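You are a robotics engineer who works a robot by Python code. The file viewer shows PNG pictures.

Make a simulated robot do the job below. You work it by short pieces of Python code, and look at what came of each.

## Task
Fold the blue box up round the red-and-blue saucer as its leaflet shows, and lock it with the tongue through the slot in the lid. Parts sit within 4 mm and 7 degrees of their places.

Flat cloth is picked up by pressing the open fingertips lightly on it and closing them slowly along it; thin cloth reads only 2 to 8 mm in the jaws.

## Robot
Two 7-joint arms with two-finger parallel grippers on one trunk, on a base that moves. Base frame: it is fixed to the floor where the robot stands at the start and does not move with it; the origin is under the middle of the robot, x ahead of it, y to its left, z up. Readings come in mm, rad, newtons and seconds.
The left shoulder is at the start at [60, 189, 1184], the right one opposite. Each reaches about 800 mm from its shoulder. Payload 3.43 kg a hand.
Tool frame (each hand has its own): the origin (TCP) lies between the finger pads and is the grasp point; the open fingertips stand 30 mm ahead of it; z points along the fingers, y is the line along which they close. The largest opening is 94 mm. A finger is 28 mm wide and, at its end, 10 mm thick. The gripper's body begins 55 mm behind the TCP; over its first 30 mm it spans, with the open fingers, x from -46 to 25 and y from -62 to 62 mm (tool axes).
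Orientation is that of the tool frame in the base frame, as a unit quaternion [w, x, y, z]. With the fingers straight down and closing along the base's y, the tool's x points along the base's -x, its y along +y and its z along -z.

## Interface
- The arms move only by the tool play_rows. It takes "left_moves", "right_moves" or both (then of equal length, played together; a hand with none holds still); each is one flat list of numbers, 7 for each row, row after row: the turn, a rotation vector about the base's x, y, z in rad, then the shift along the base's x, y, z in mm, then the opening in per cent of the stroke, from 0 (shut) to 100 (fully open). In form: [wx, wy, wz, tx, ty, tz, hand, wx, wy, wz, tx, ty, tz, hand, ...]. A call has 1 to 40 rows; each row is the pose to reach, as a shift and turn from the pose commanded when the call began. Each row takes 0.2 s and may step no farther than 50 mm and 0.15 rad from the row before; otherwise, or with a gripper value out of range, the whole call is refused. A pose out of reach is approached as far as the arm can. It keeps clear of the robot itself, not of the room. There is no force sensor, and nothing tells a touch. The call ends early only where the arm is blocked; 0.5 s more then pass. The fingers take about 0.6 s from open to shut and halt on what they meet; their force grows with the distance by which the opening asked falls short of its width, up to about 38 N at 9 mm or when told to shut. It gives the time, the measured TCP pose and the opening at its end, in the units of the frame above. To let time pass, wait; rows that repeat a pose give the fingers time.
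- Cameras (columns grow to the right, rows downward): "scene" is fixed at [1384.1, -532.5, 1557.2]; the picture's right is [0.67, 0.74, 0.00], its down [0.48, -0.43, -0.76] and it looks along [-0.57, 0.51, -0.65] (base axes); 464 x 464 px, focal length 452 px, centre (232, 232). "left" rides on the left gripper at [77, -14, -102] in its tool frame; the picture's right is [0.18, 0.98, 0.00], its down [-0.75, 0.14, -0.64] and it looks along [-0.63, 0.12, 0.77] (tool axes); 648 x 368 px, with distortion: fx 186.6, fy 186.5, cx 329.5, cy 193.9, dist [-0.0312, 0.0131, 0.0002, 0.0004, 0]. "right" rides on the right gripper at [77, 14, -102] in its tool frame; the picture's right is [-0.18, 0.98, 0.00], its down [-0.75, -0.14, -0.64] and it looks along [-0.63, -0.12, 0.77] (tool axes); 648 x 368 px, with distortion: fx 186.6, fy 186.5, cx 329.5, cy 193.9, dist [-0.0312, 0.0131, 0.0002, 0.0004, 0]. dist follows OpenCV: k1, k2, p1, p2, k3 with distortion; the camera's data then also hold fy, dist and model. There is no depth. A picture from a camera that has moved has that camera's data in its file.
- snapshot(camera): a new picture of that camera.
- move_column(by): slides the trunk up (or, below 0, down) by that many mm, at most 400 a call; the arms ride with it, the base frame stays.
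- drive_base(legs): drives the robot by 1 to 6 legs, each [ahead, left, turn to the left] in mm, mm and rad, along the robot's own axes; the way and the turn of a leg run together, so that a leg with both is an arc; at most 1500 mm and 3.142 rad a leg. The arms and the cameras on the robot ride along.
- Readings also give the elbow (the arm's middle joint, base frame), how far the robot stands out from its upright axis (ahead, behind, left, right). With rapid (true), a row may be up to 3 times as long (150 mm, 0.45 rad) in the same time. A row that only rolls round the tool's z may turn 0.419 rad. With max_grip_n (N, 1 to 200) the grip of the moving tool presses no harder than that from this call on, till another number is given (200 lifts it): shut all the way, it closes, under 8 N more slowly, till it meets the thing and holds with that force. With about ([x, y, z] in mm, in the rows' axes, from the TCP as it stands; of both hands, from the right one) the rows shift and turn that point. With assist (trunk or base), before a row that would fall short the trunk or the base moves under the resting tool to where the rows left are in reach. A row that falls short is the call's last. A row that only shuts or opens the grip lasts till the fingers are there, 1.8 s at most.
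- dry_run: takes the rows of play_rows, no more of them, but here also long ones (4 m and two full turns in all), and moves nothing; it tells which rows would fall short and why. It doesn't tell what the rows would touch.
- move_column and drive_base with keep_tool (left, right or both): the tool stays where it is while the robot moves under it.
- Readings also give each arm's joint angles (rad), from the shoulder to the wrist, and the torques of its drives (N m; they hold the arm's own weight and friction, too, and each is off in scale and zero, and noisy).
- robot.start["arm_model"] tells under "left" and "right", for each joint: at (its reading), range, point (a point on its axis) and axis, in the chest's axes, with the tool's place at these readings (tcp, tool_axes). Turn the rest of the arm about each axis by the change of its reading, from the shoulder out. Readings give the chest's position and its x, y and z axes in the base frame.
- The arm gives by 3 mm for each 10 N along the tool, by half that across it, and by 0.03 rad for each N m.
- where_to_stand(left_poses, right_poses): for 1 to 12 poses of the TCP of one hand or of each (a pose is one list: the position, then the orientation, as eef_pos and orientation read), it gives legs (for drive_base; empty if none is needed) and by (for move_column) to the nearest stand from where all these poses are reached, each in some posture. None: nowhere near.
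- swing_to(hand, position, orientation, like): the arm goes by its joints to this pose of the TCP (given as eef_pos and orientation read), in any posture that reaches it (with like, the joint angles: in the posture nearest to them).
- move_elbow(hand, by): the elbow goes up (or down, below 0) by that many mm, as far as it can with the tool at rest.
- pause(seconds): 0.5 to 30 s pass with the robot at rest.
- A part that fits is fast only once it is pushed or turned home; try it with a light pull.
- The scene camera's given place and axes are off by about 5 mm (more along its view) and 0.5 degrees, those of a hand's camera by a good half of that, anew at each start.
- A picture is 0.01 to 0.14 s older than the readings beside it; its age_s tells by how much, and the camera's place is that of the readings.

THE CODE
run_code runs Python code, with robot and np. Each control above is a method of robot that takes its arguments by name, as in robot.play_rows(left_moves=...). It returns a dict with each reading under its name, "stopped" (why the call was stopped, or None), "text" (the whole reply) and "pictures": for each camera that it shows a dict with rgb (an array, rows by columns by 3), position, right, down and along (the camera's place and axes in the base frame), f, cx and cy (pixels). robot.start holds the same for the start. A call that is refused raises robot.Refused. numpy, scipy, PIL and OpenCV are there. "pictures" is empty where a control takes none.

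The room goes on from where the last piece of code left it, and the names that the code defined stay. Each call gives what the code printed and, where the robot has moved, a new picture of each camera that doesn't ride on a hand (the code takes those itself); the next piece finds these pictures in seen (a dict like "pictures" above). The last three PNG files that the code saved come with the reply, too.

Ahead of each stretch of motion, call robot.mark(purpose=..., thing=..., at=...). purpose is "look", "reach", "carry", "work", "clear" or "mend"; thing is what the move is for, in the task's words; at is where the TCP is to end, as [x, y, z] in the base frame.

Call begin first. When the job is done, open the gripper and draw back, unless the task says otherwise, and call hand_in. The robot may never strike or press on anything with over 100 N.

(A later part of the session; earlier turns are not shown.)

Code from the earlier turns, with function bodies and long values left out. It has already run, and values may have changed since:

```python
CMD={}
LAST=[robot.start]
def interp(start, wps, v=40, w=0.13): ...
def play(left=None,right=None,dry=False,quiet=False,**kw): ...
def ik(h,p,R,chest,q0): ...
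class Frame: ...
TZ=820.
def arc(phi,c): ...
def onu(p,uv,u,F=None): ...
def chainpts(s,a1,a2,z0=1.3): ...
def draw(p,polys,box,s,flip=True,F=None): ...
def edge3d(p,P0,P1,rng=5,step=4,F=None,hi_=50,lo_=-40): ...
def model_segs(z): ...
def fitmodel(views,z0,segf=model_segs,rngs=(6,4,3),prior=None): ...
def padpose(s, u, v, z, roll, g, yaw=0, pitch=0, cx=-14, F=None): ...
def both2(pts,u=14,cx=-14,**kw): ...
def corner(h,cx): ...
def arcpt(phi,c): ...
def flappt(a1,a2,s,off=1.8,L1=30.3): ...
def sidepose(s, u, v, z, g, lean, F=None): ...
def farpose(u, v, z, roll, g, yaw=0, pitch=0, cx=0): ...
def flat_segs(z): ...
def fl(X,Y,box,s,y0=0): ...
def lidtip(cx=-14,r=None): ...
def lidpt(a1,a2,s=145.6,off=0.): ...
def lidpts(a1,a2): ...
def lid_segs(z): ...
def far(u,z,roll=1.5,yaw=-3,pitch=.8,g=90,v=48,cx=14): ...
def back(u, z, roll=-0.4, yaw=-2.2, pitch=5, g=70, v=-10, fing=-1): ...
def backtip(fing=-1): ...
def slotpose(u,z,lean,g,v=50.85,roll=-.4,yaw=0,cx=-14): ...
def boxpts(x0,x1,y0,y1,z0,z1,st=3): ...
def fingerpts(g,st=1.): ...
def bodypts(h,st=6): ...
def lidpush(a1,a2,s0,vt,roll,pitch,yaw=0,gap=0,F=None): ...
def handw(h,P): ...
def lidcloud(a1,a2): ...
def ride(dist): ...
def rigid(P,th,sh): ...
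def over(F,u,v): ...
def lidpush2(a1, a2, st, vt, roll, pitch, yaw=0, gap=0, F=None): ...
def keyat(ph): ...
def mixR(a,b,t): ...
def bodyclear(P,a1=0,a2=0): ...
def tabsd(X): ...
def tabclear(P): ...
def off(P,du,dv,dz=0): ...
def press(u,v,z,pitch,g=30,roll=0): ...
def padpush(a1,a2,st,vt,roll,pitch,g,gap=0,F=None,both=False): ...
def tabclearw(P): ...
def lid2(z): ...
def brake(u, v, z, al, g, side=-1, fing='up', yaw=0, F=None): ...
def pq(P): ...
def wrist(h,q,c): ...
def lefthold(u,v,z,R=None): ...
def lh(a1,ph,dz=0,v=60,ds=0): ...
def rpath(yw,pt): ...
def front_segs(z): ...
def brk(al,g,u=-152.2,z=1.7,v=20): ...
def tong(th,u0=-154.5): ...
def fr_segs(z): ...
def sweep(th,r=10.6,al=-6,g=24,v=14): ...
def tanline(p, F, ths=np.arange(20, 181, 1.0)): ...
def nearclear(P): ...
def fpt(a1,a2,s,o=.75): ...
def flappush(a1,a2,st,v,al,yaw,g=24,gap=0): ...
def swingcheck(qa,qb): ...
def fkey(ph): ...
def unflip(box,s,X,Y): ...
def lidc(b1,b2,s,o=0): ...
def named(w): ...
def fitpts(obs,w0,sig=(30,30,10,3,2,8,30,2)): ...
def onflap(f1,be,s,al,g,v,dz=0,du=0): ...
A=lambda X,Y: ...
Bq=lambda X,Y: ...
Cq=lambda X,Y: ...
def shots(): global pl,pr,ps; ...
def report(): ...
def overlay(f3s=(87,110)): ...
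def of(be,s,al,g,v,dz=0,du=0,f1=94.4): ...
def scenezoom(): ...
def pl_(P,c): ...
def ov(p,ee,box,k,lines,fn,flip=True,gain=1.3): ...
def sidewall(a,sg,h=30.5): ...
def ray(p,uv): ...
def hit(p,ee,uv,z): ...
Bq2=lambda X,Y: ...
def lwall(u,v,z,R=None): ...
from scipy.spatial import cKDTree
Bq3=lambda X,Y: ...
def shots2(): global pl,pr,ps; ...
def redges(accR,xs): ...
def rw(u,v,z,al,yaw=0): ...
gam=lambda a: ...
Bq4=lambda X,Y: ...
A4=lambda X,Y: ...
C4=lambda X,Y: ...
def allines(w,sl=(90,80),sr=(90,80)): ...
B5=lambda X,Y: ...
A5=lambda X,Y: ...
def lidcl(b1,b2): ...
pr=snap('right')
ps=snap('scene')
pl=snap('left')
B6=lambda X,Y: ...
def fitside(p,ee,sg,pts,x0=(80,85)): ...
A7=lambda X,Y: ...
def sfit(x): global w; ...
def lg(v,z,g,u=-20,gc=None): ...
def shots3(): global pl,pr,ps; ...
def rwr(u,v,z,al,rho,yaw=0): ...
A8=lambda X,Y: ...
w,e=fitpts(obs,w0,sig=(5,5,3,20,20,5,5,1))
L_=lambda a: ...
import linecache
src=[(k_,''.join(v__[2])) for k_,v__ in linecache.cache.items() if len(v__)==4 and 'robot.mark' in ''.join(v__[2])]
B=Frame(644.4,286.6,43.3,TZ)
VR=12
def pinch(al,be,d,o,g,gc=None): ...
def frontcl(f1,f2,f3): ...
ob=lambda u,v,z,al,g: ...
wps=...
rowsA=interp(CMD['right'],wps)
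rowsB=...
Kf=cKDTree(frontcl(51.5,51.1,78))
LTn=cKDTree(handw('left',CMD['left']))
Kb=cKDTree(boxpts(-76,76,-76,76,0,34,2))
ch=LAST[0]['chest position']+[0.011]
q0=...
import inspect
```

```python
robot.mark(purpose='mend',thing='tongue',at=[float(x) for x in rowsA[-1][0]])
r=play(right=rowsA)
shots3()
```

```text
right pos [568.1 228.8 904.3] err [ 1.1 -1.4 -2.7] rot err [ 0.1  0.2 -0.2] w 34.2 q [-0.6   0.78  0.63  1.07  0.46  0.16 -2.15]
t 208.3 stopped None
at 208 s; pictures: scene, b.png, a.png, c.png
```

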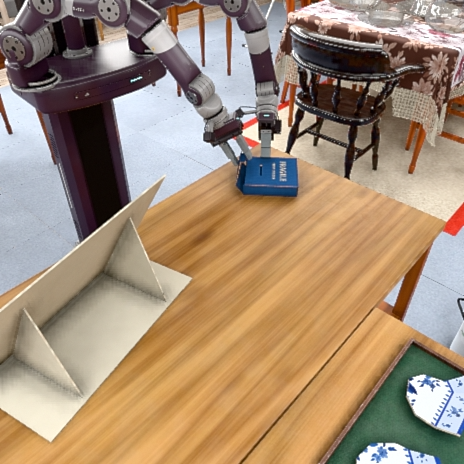

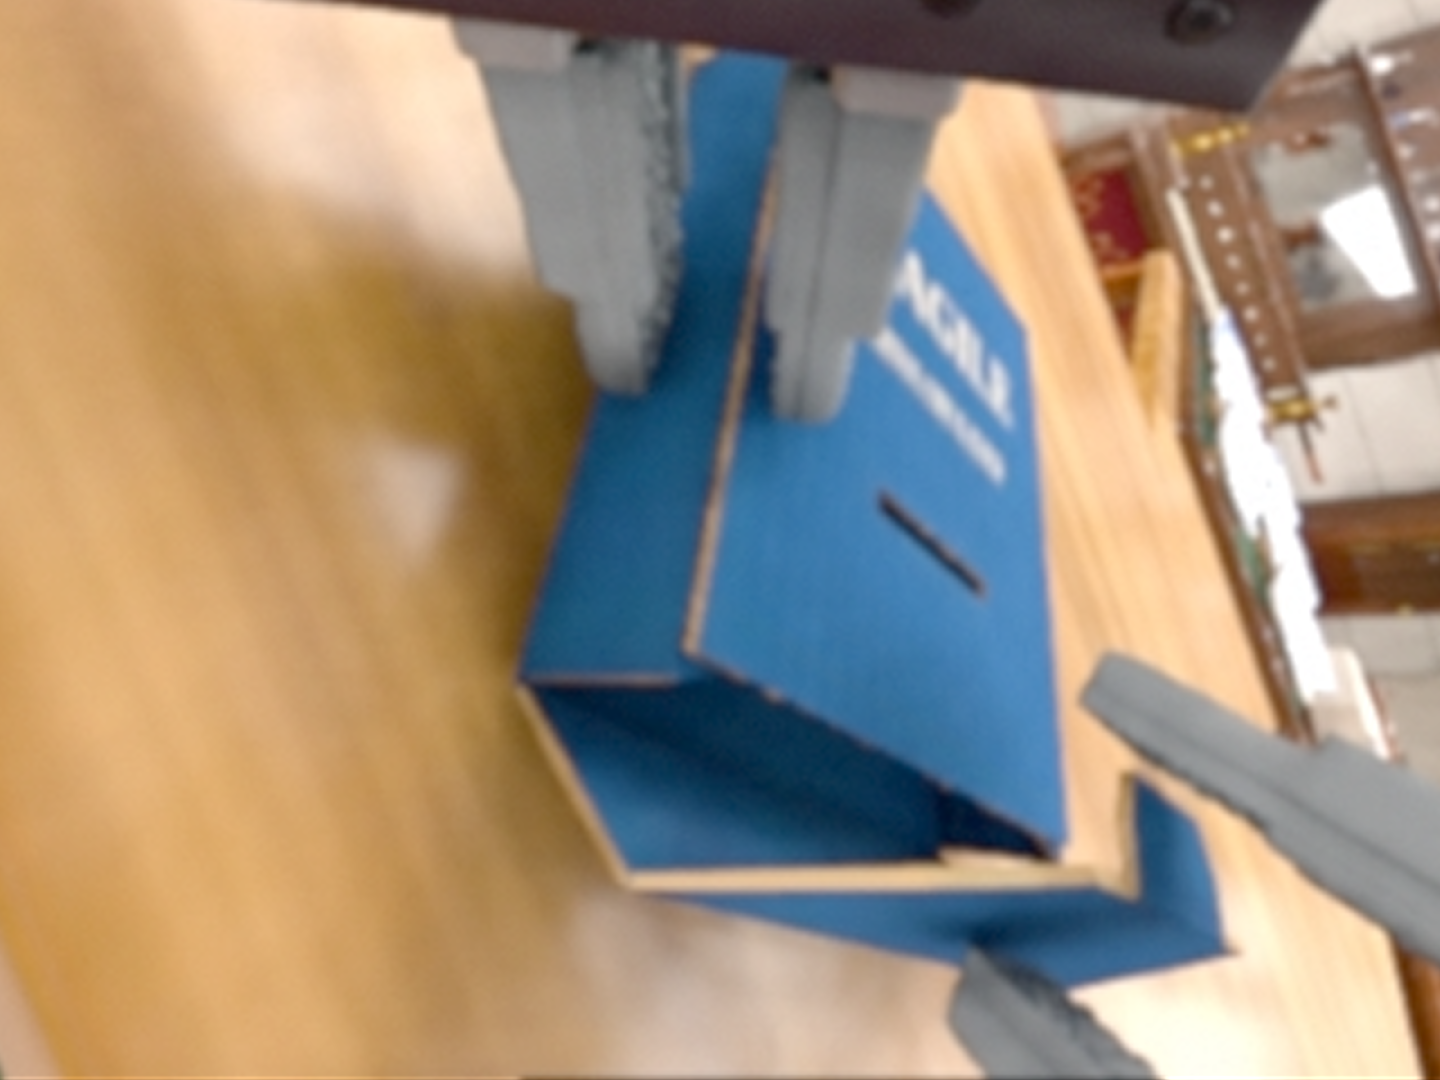

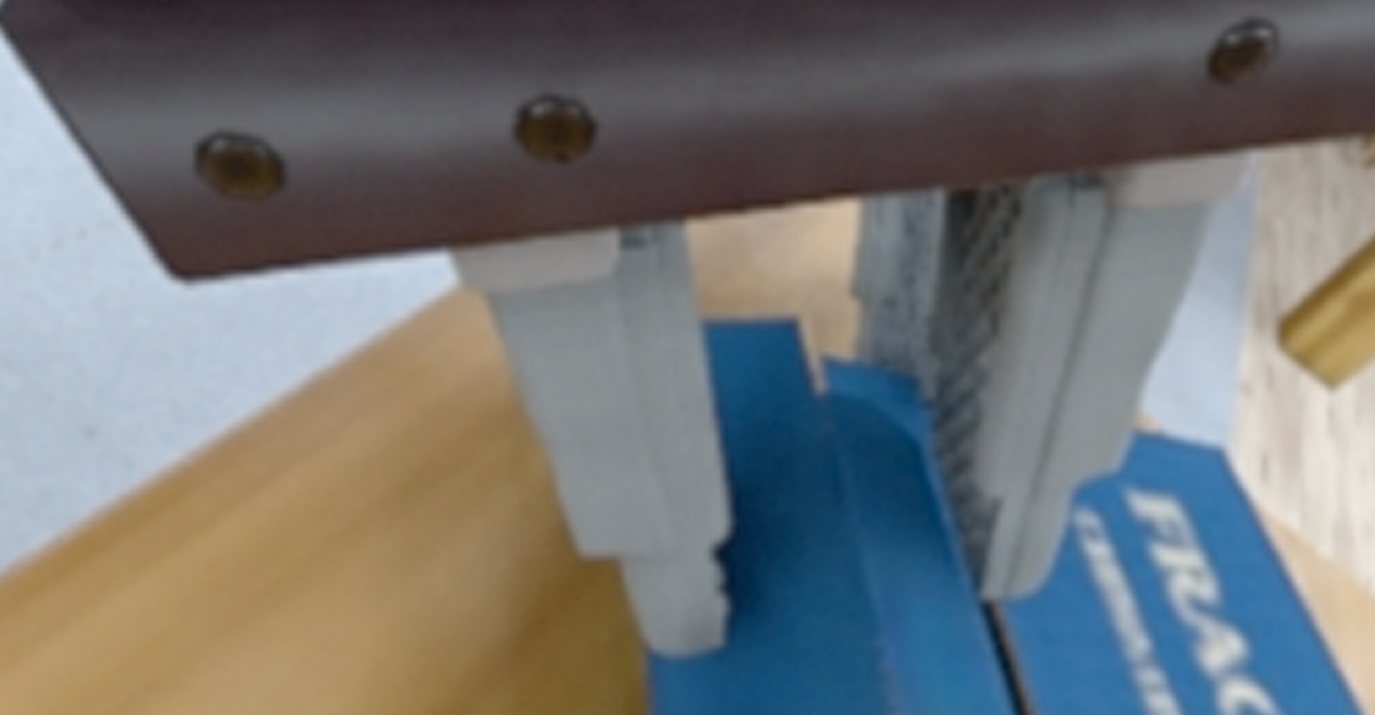

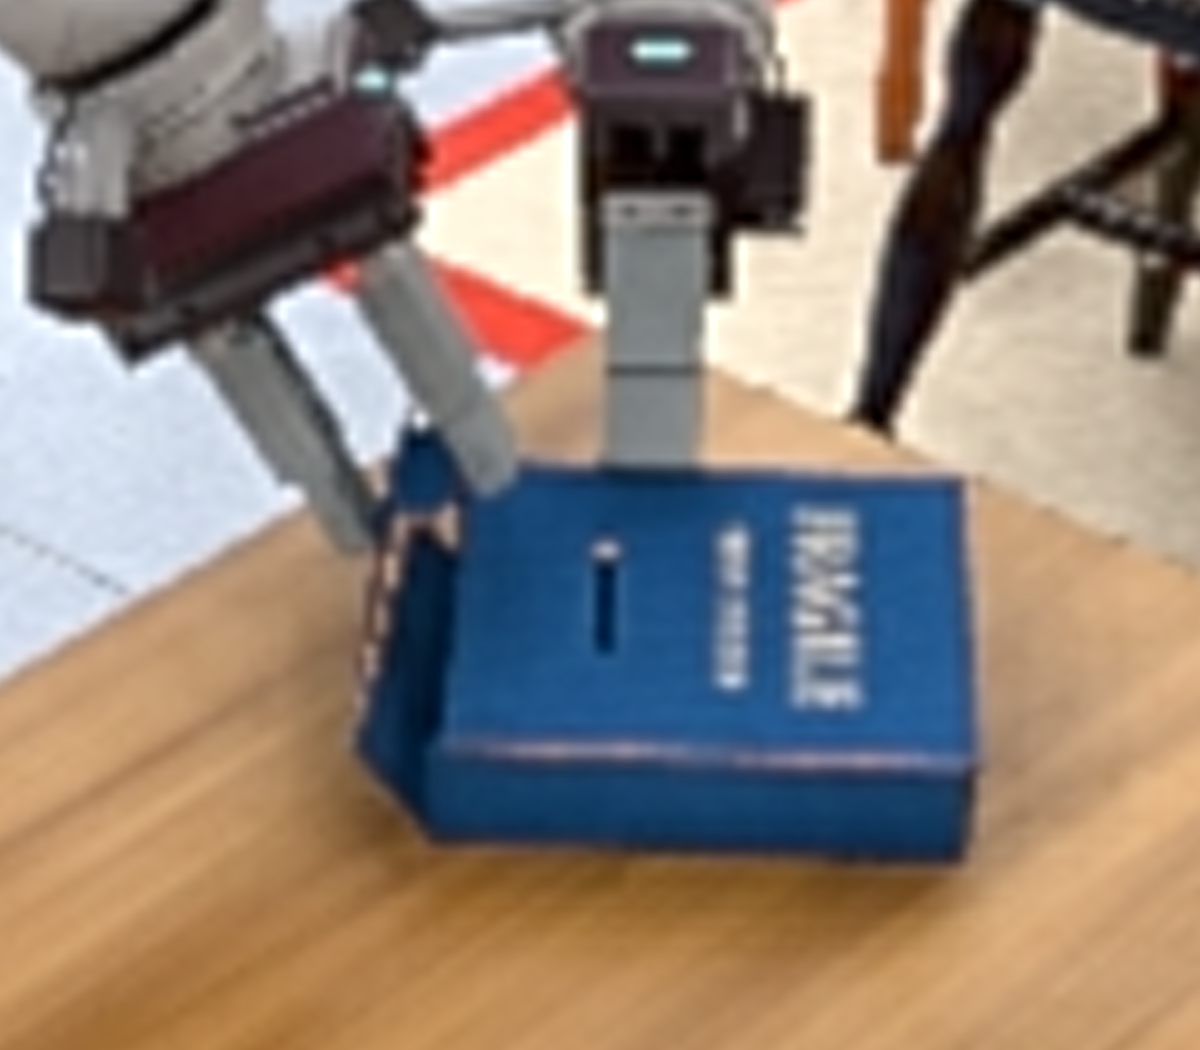

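```python
robot.mark(purpose='work',thing='tongue',at=[float(x) for x in rowsB[-1][0]])
r=play(right=rowsB)
shots3()
```

```text
right pos [560.6 224.5 899.8] err [-0.7 -0.3  1. ] rot err [-0.2  0.2  0. ] w 2.5 q [-0.63  1.18  0.16  0.85  0.01  0.9  -1.69]
t 210.4 stopped None
at 210 s; pictures: scene, b.png, a.png, c.png
```

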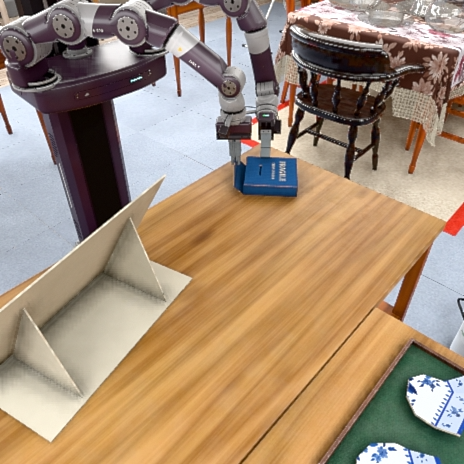

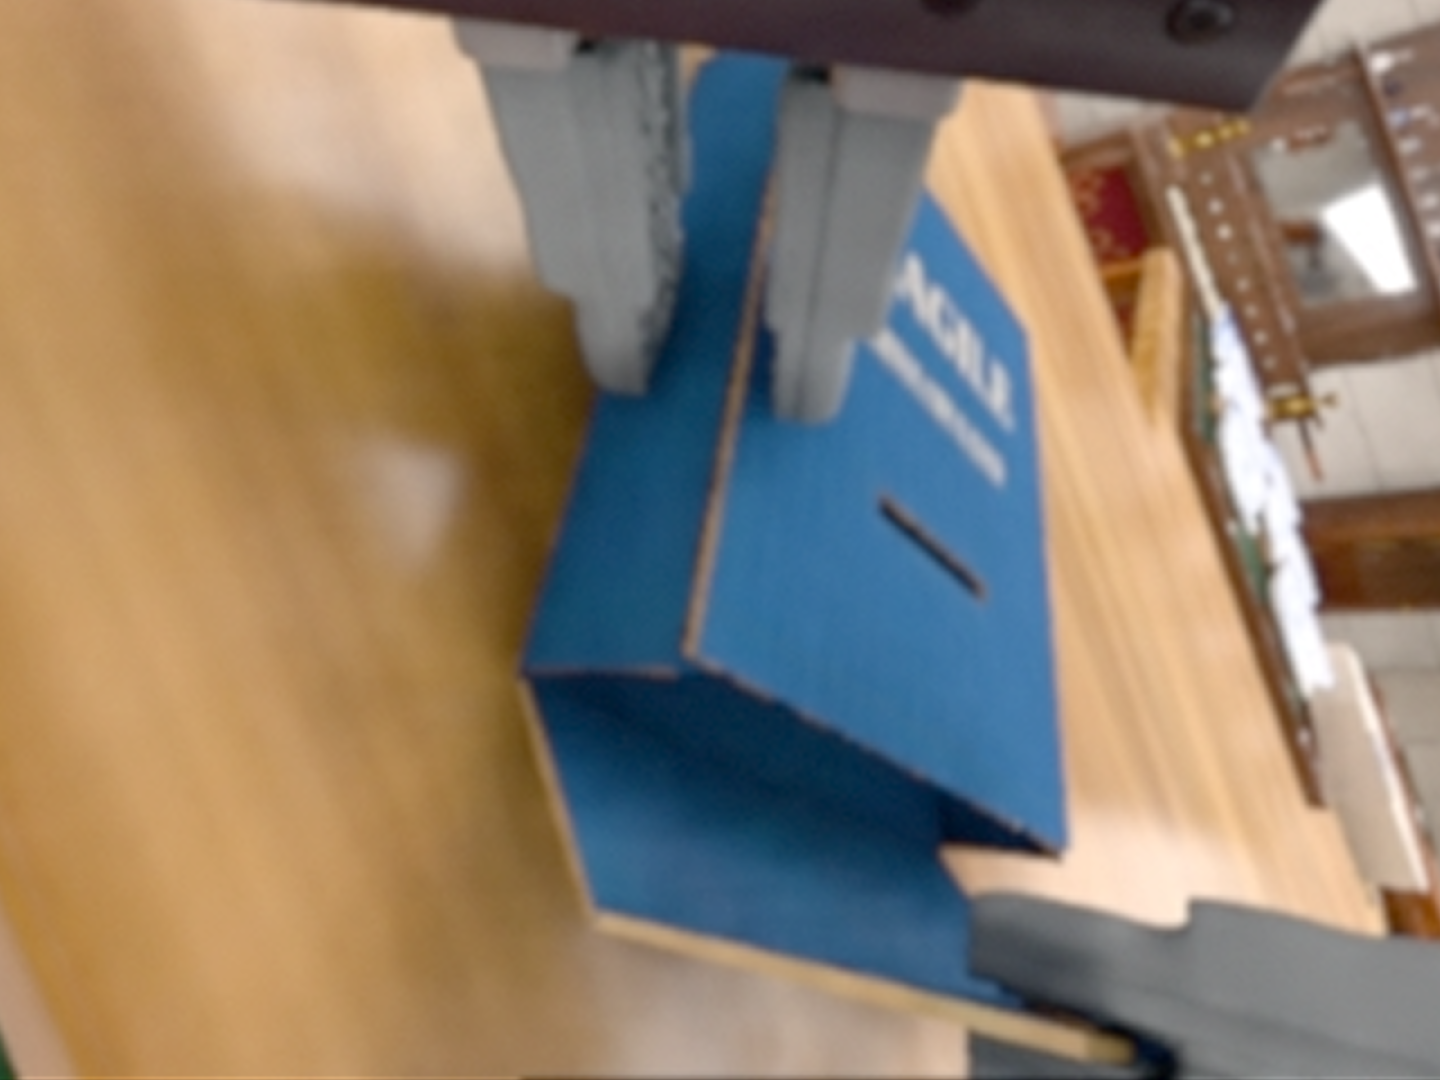

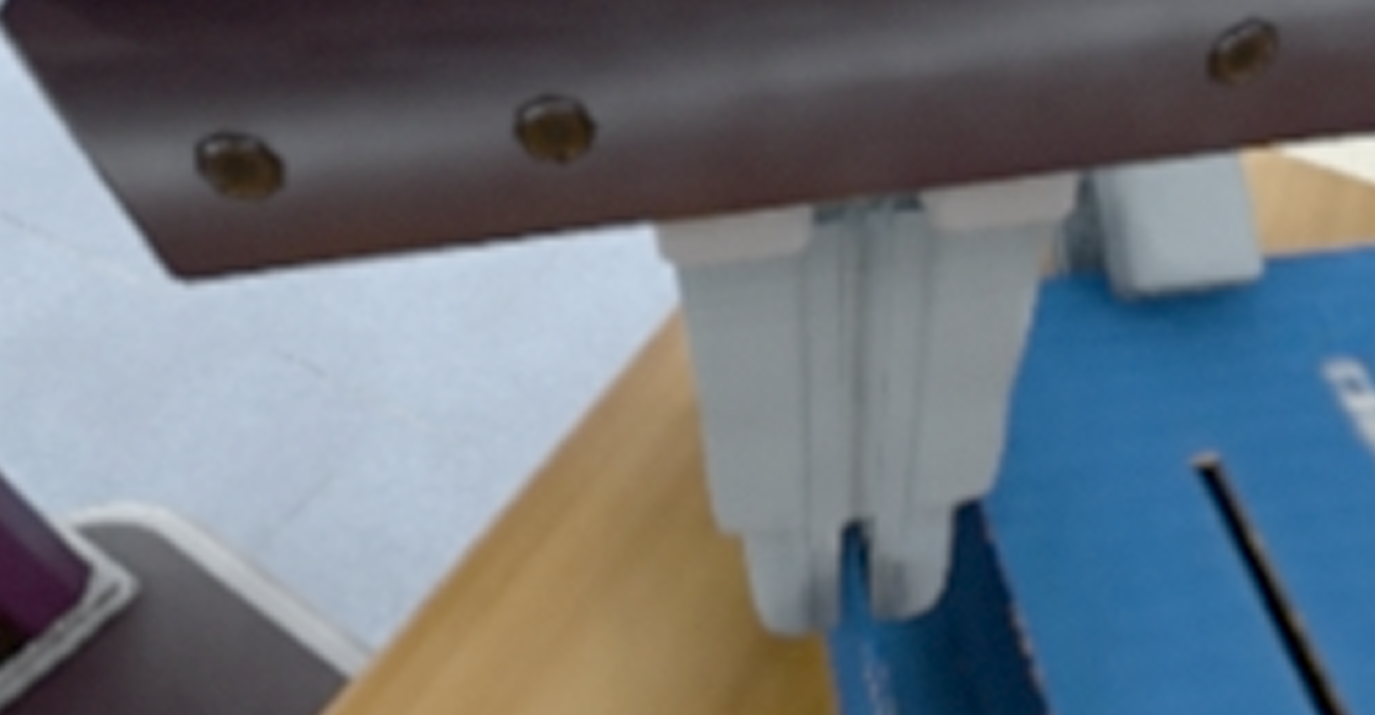

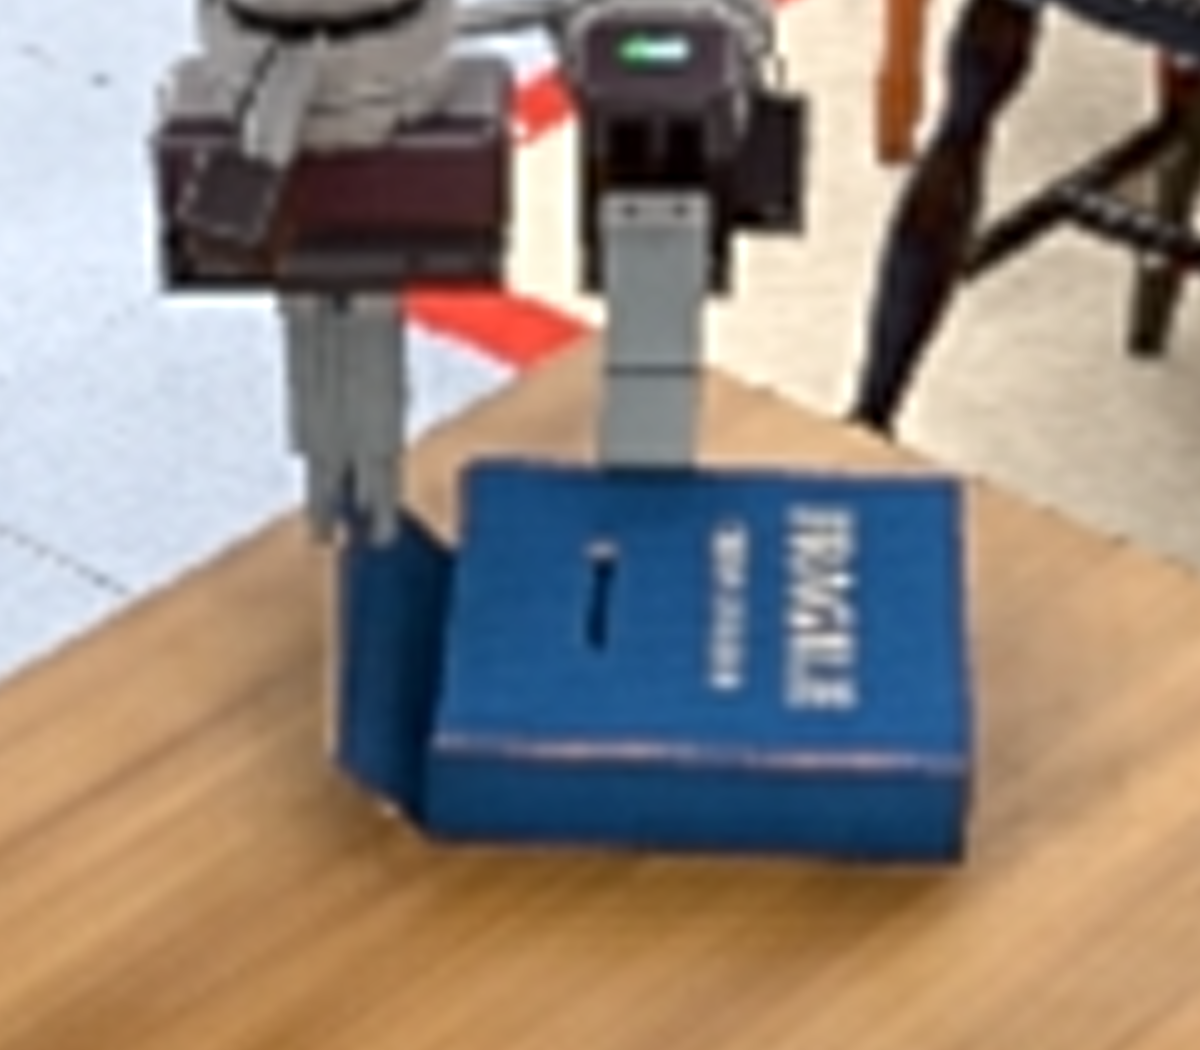

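```python
VR=12
def op(f1,f2,al,g,s=31,du=0,dz=0,v=None):
    u,z=fpt(f1,f2,s);return ob(u+du,VR if v is None else v,z+dz,al,g)
rowsC=[ob(-104,VR,51,4,12),ob(-101,VR,54.5,7,20),ob(-96,VR,57.5,10,26),ob(-91,VR,58.3,12,26),op(56.5,54,12.5,26),op(62,57,13,26),op(67,60,13.5,26)]
for P in rowsC: print(B.l(P[0]+P[1].apply([0,0,29.5])).round(1),P[2])
play(right=rowsC,dry=True)
robot.mark(purpose='work',thing='front flap',at=[float(x) for x in rowsC[-1][0]])
r=play(right=rowsC)
shots3()
```

```text
[-98.   12.   51.4] 12
[-91.1  12.   55.7] 20
[-83.2  12.   59.8] 26
[-78.3  12.   61. ] 26
[-71.3  12.   61.6] 26
[-64.2  12.   61.6] 26
[-57.8  12.   60.7] 26
every row is in reach
right pos [588.8 248.8 910.2] err [-0.3 -2.2  0.8] rot err [ 0.   0.3 -0. ] w 25.7 q [-0.62  1.17  0.17  0.84  0.04  0.74 -1.72]
t 212.4 stopped None
at 212 s; pictures: scene, b.png, a.png, c.png
```

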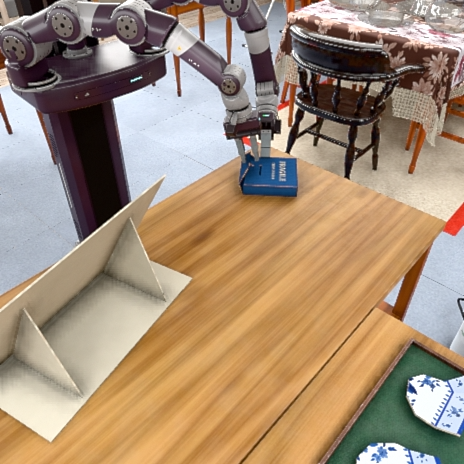

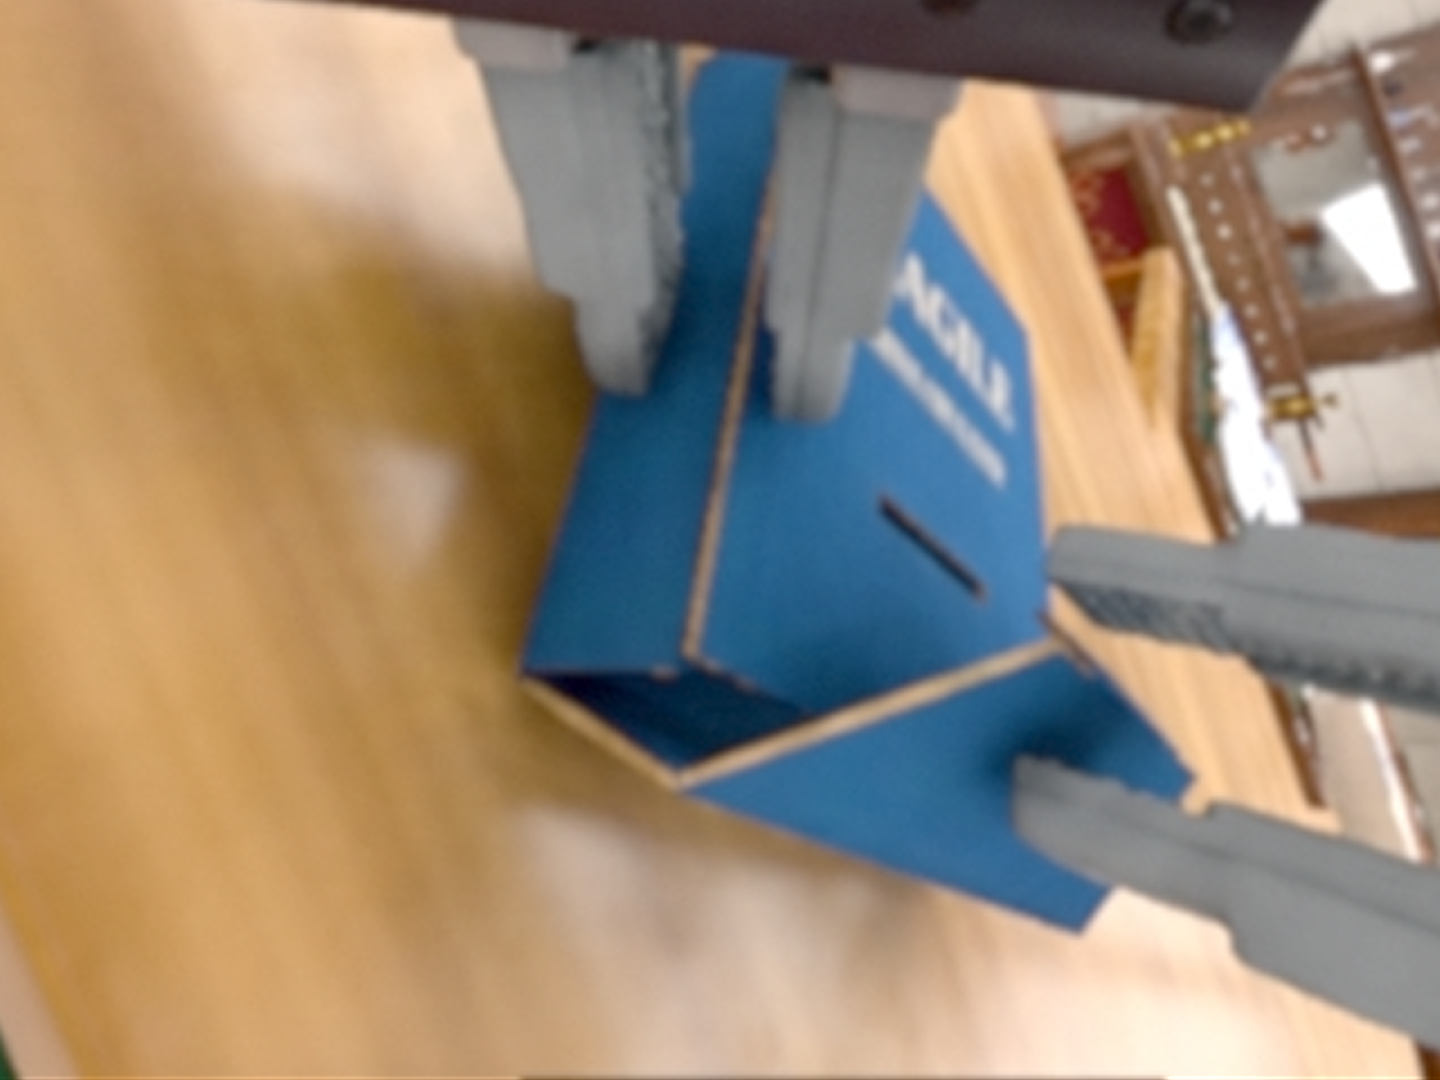

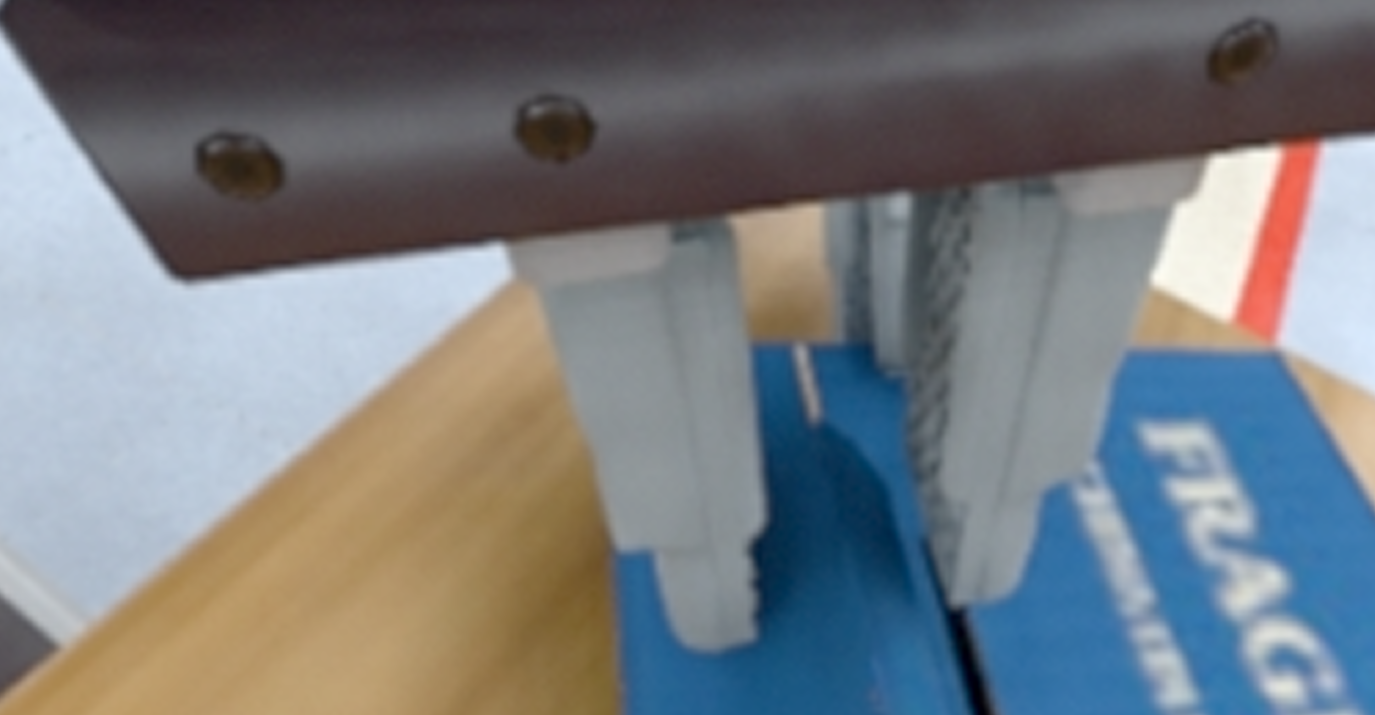

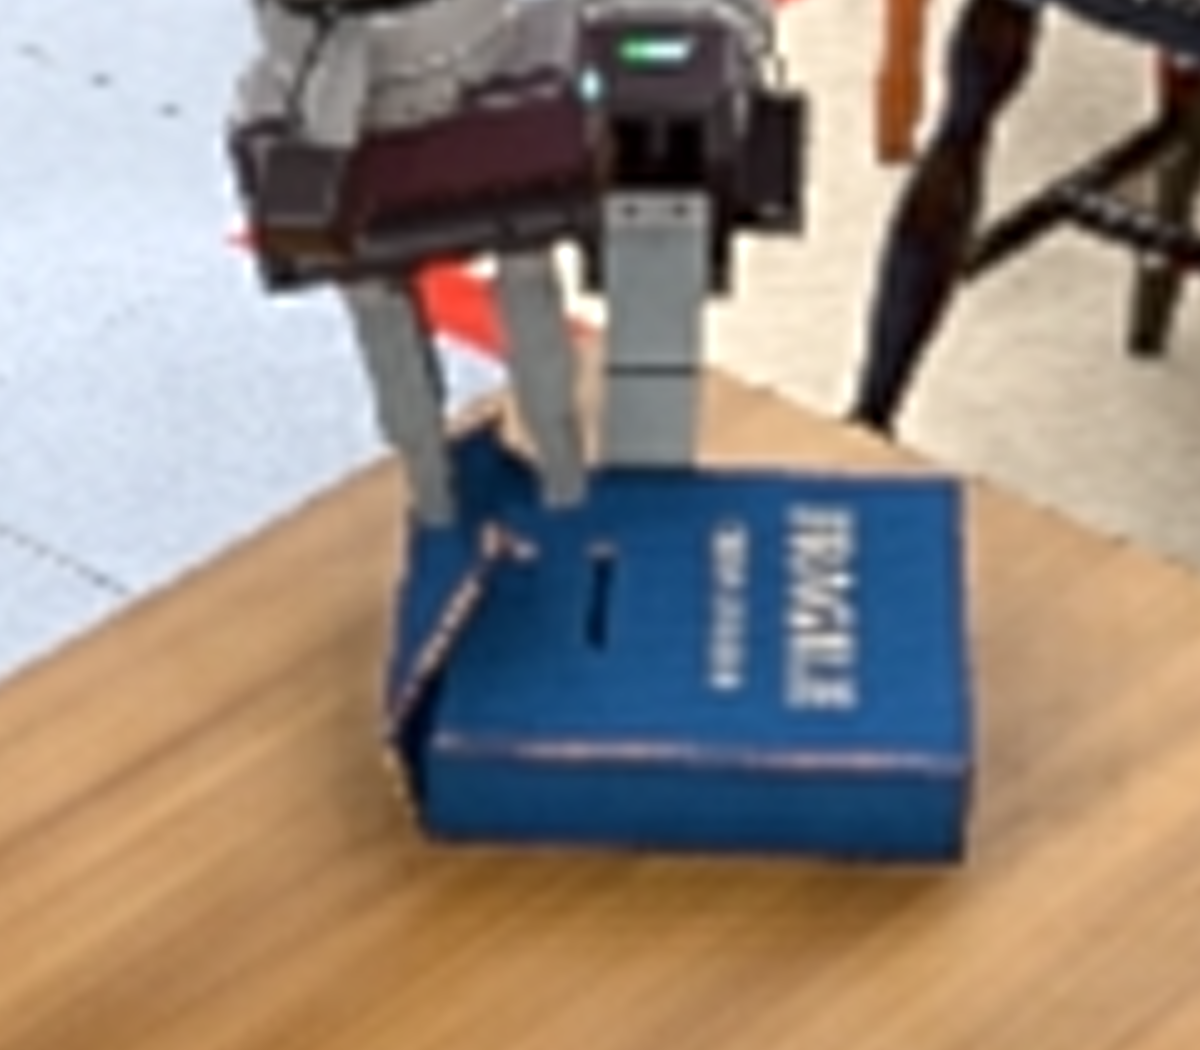

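```python
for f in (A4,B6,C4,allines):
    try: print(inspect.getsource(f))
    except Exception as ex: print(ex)
obs=[(pr,dict(fcl=A4(802,345),trl=A4(820,422),lfl=A4(1278,350))),
 (pl,dict(bfl=B6(522,680),frl=B6(676,783),fcl=B6(1052,642),fcr=B6(1196,776),frr=B6(1082,932),lnl=B6(690,655))),
 (ps,dict(fcr=C4(492,540),frr=C4(393,738),lnr=C4(436,741),lfr=C4(969,767),lfl=C4(961,480),bbr=C4(962,860),bfr=C4(422,835)))]
w0=list(w);w0[5:8]=[66,59,86]
w,e=fitpts(obs,w0,sig=(30,30,10,3,2,8,30,5));report()
ov(pr,e[0],(280,130,420,260),9,allines(),'a.png')
ov(ps,e[2],(225,140,305,205),16,allines(),'c.png',flip=False)
ov(pl,e[1],(210,10,400,190),7,allines(),'b.png')
```

```text
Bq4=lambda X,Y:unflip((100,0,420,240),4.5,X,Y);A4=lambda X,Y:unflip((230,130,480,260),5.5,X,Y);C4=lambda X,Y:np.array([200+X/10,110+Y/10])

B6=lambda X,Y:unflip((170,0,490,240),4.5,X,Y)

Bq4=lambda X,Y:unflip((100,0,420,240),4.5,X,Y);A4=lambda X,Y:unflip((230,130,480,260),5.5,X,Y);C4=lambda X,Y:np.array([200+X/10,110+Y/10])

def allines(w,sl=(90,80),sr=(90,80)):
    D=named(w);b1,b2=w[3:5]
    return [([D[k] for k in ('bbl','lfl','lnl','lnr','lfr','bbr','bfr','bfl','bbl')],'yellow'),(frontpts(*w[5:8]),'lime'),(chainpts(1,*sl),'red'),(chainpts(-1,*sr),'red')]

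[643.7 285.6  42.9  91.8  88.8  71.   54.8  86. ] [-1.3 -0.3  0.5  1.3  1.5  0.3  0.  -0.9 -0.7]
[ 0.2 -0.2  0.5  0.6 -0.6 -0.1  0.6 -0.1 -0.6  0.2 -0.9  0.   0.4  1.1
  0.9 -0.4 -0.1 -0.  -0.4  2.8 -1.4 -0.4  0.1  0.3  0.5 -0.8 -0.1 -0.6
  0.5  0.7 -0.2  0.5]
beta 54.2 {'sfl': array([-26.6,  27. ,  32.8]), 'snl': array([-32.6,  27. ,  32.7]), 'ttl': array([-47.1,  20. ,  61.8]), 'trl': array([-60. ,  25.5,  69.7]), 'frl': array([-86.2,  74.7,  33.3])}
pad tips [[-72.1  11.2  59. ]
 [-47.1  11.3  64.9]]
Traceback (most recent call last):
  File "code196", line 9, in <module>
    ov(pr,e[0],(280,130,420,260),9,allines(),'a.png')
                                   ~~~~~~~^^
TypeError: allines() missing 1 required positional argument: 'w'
at 212 s; pictures: none, as the robot has not moved
```

```python
ov(pr,e[0],(280,130,420,260),9,allines(w)[:2],'a.png')
ov(ps,e[2],(225,140,305,205),16,allines(w)[:2],'c.png',flip=False)
ov(pl,e[1],(210,10,400,190),7,allines(w)[:2],'b.png')
```

```text
at 212 s; pictures: a.png, c.png, b.png
```

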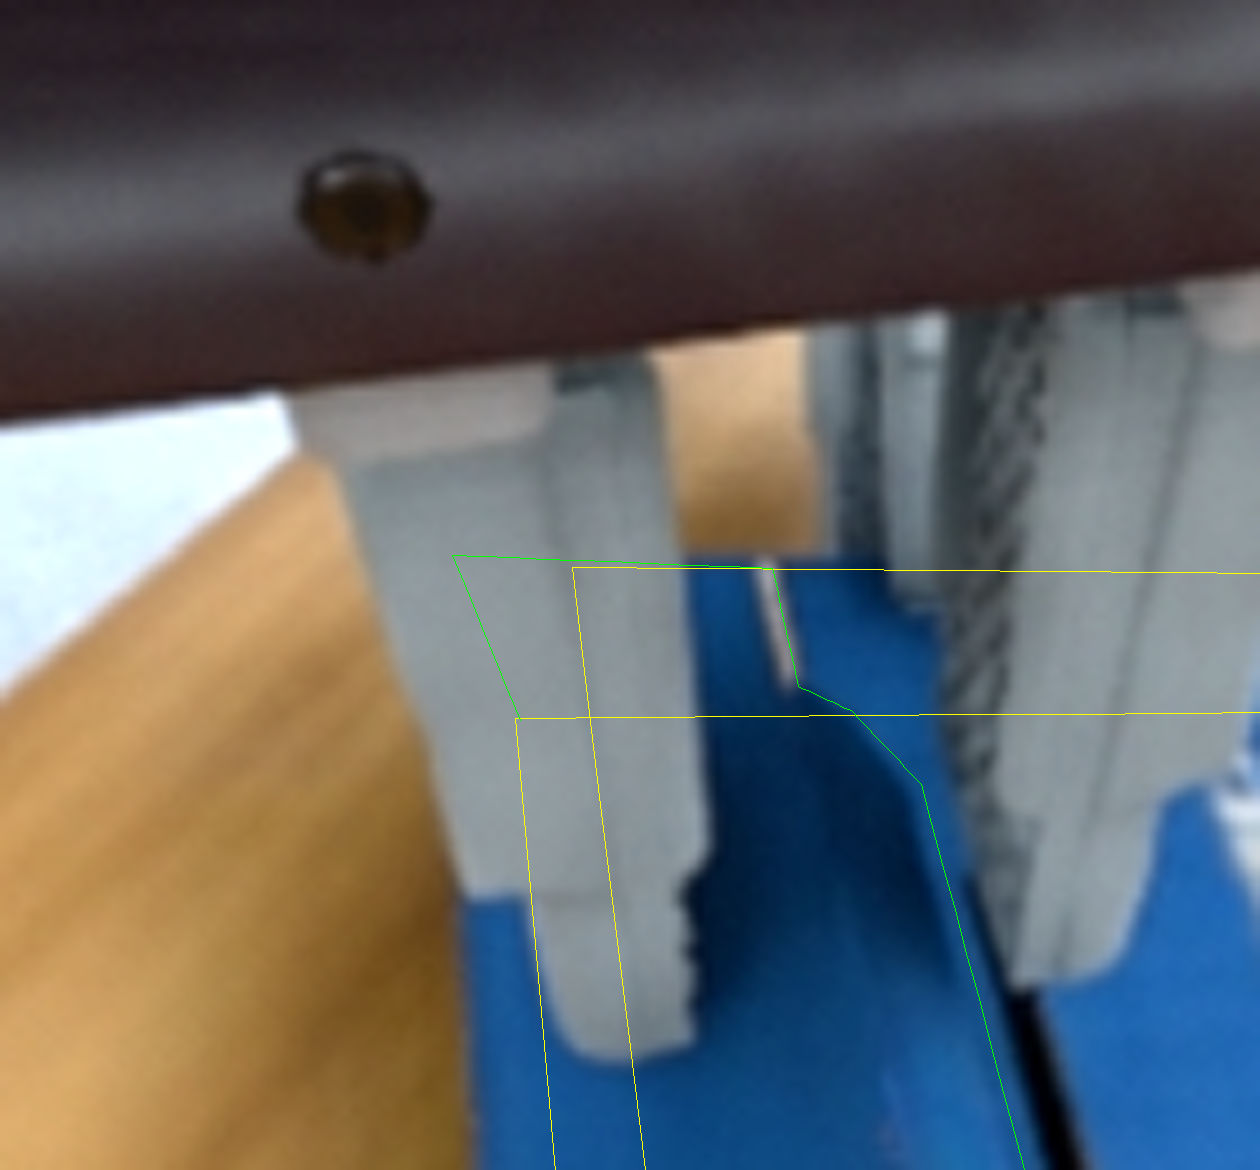

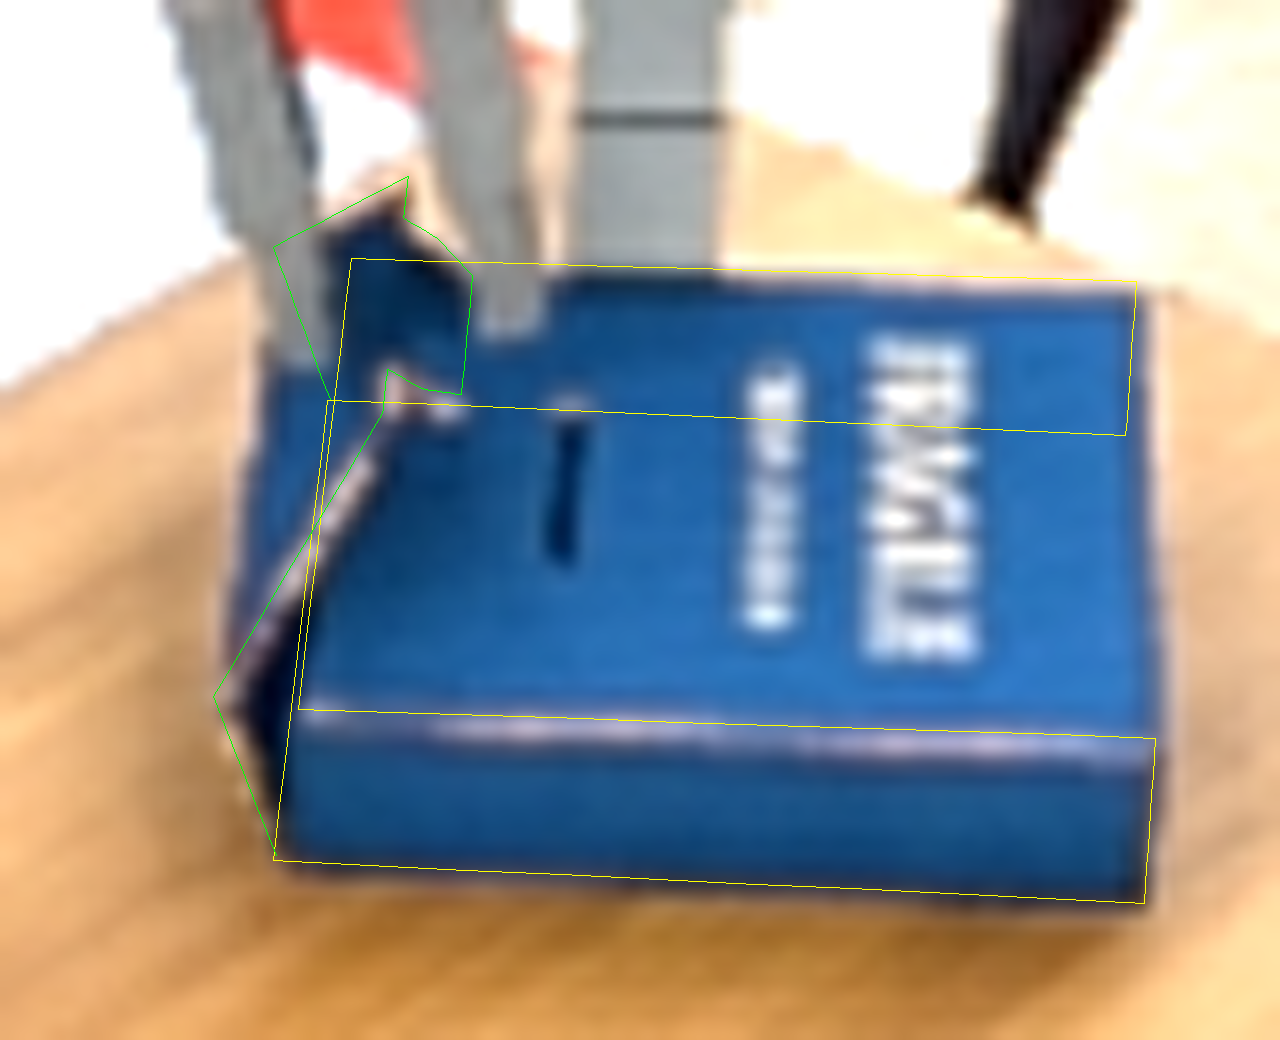

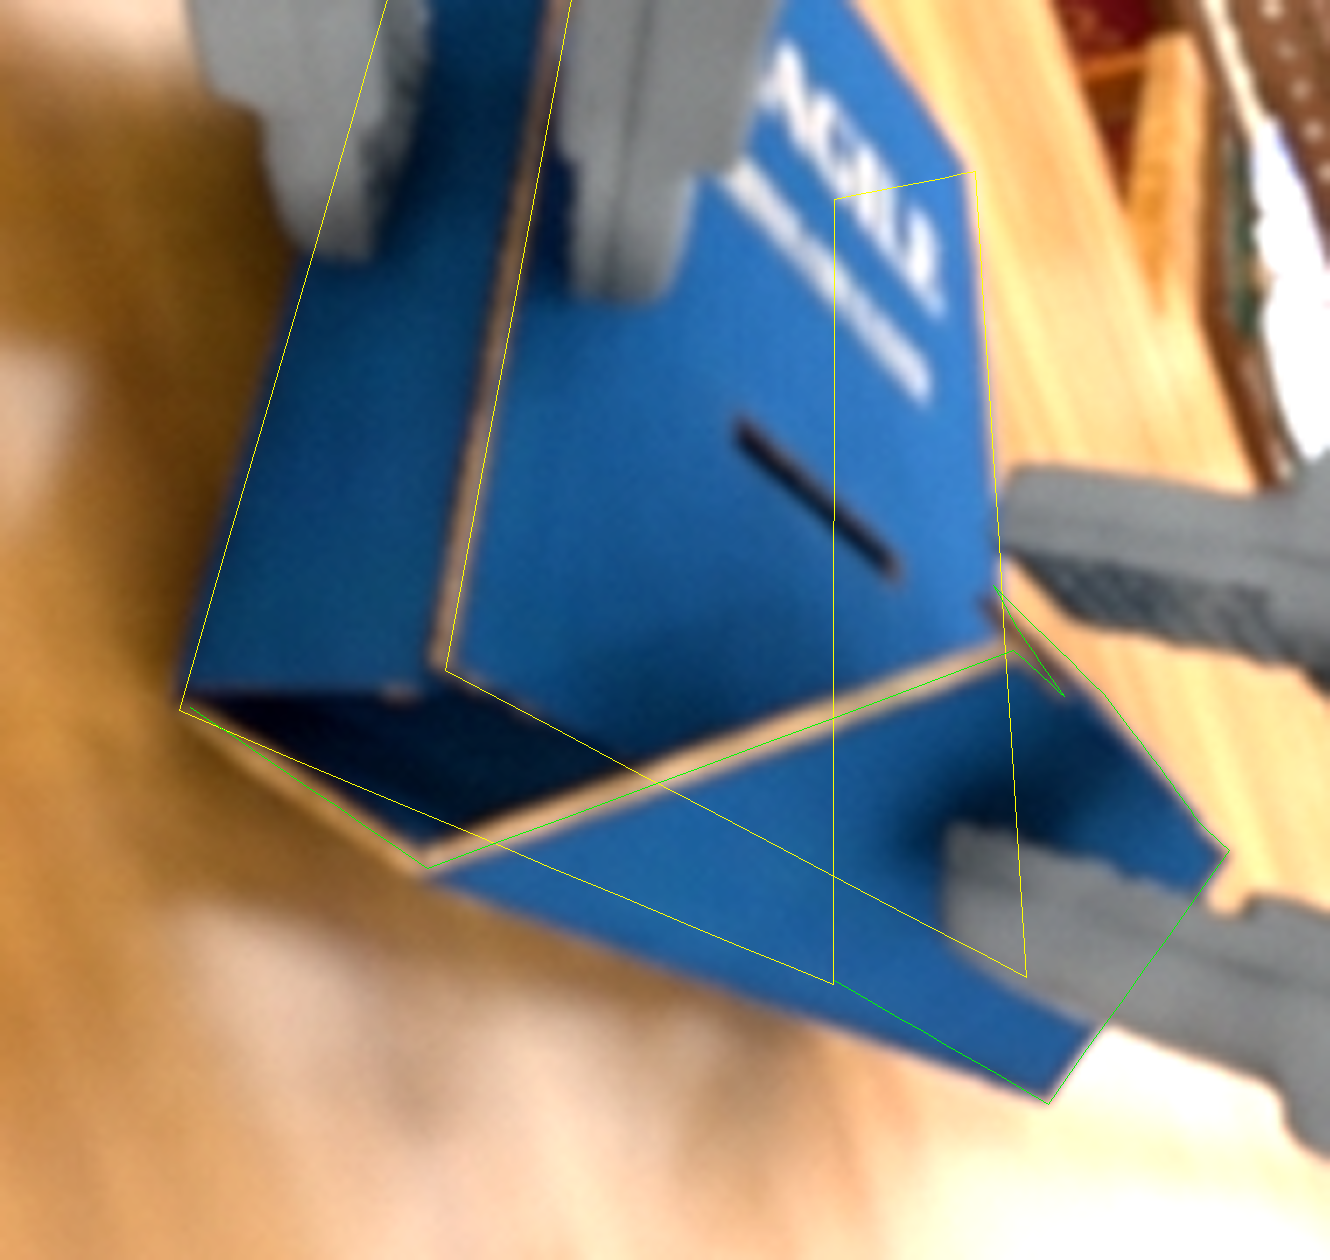

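```python
B=Frame(*w[:3],TZ)
P0=CMD['right'];c0=B.l(P0[0]+P0[1].apply([0,13,29.5]));c1=B.l(P0[0]+P0[1].apply([0,-13,29.5]));print(c0,c1)
cc=c0 if c0[0]<c1[0] else c1
ref=np.array(fpt(w[5],w[6],29.4,1.8));dlt=np.array([cc[0],cc[2]])-ref;print(dlt)
def oq(f1,f2,al,g=26,du=0,dz=0):
    u,z=np.array(fpt(f1,f2,29.4,1.8))+dlt;return ob(u+du,cc[1],z+dz,al,g)
rowsD=[oq(74.5,60,14.5),oq(78,65,15.5,dz=-.4),oq(81,69,16,dz=-.7),oq(83.5,72,16.5,dz=-.7),oq(85,74,17,dz=-.7)]
for P in rowsD: print(B.l(P[0]+P[1].apply([0,13,29.5])).round(1),P[2])
play(right=rowsD,dry=True)
robot.mark(purpose='work',thing='front flap',at=[float(x) for x in rowsD[-1][0]])
r=play(right=rowsD)
shots3()
```

```text
[-69.309  11.722  57.659] [-44.028  11.914  63.728]
[ 1.19  -0.556]
[-63.7  11.7  55.6] 26
[-58.6  11.7  52.6] 26
[-54.7  11.7  49.8] 26
[-51.7  11.7  47.6] 26
[-50.   11.7  46. ] 26
every row is in reach
right pos [602.4 262.  899.7] err [ 0.6 -0.7  1.7] rot err [-0.2 -0.  -0.1] w 25.6 q [-0.63  1.23  0.16  0.78  0.05  0.68 -1.71]
t 213.7 stopped None
at 214 s; pictures: scene, b.png, a.png, c.png
```

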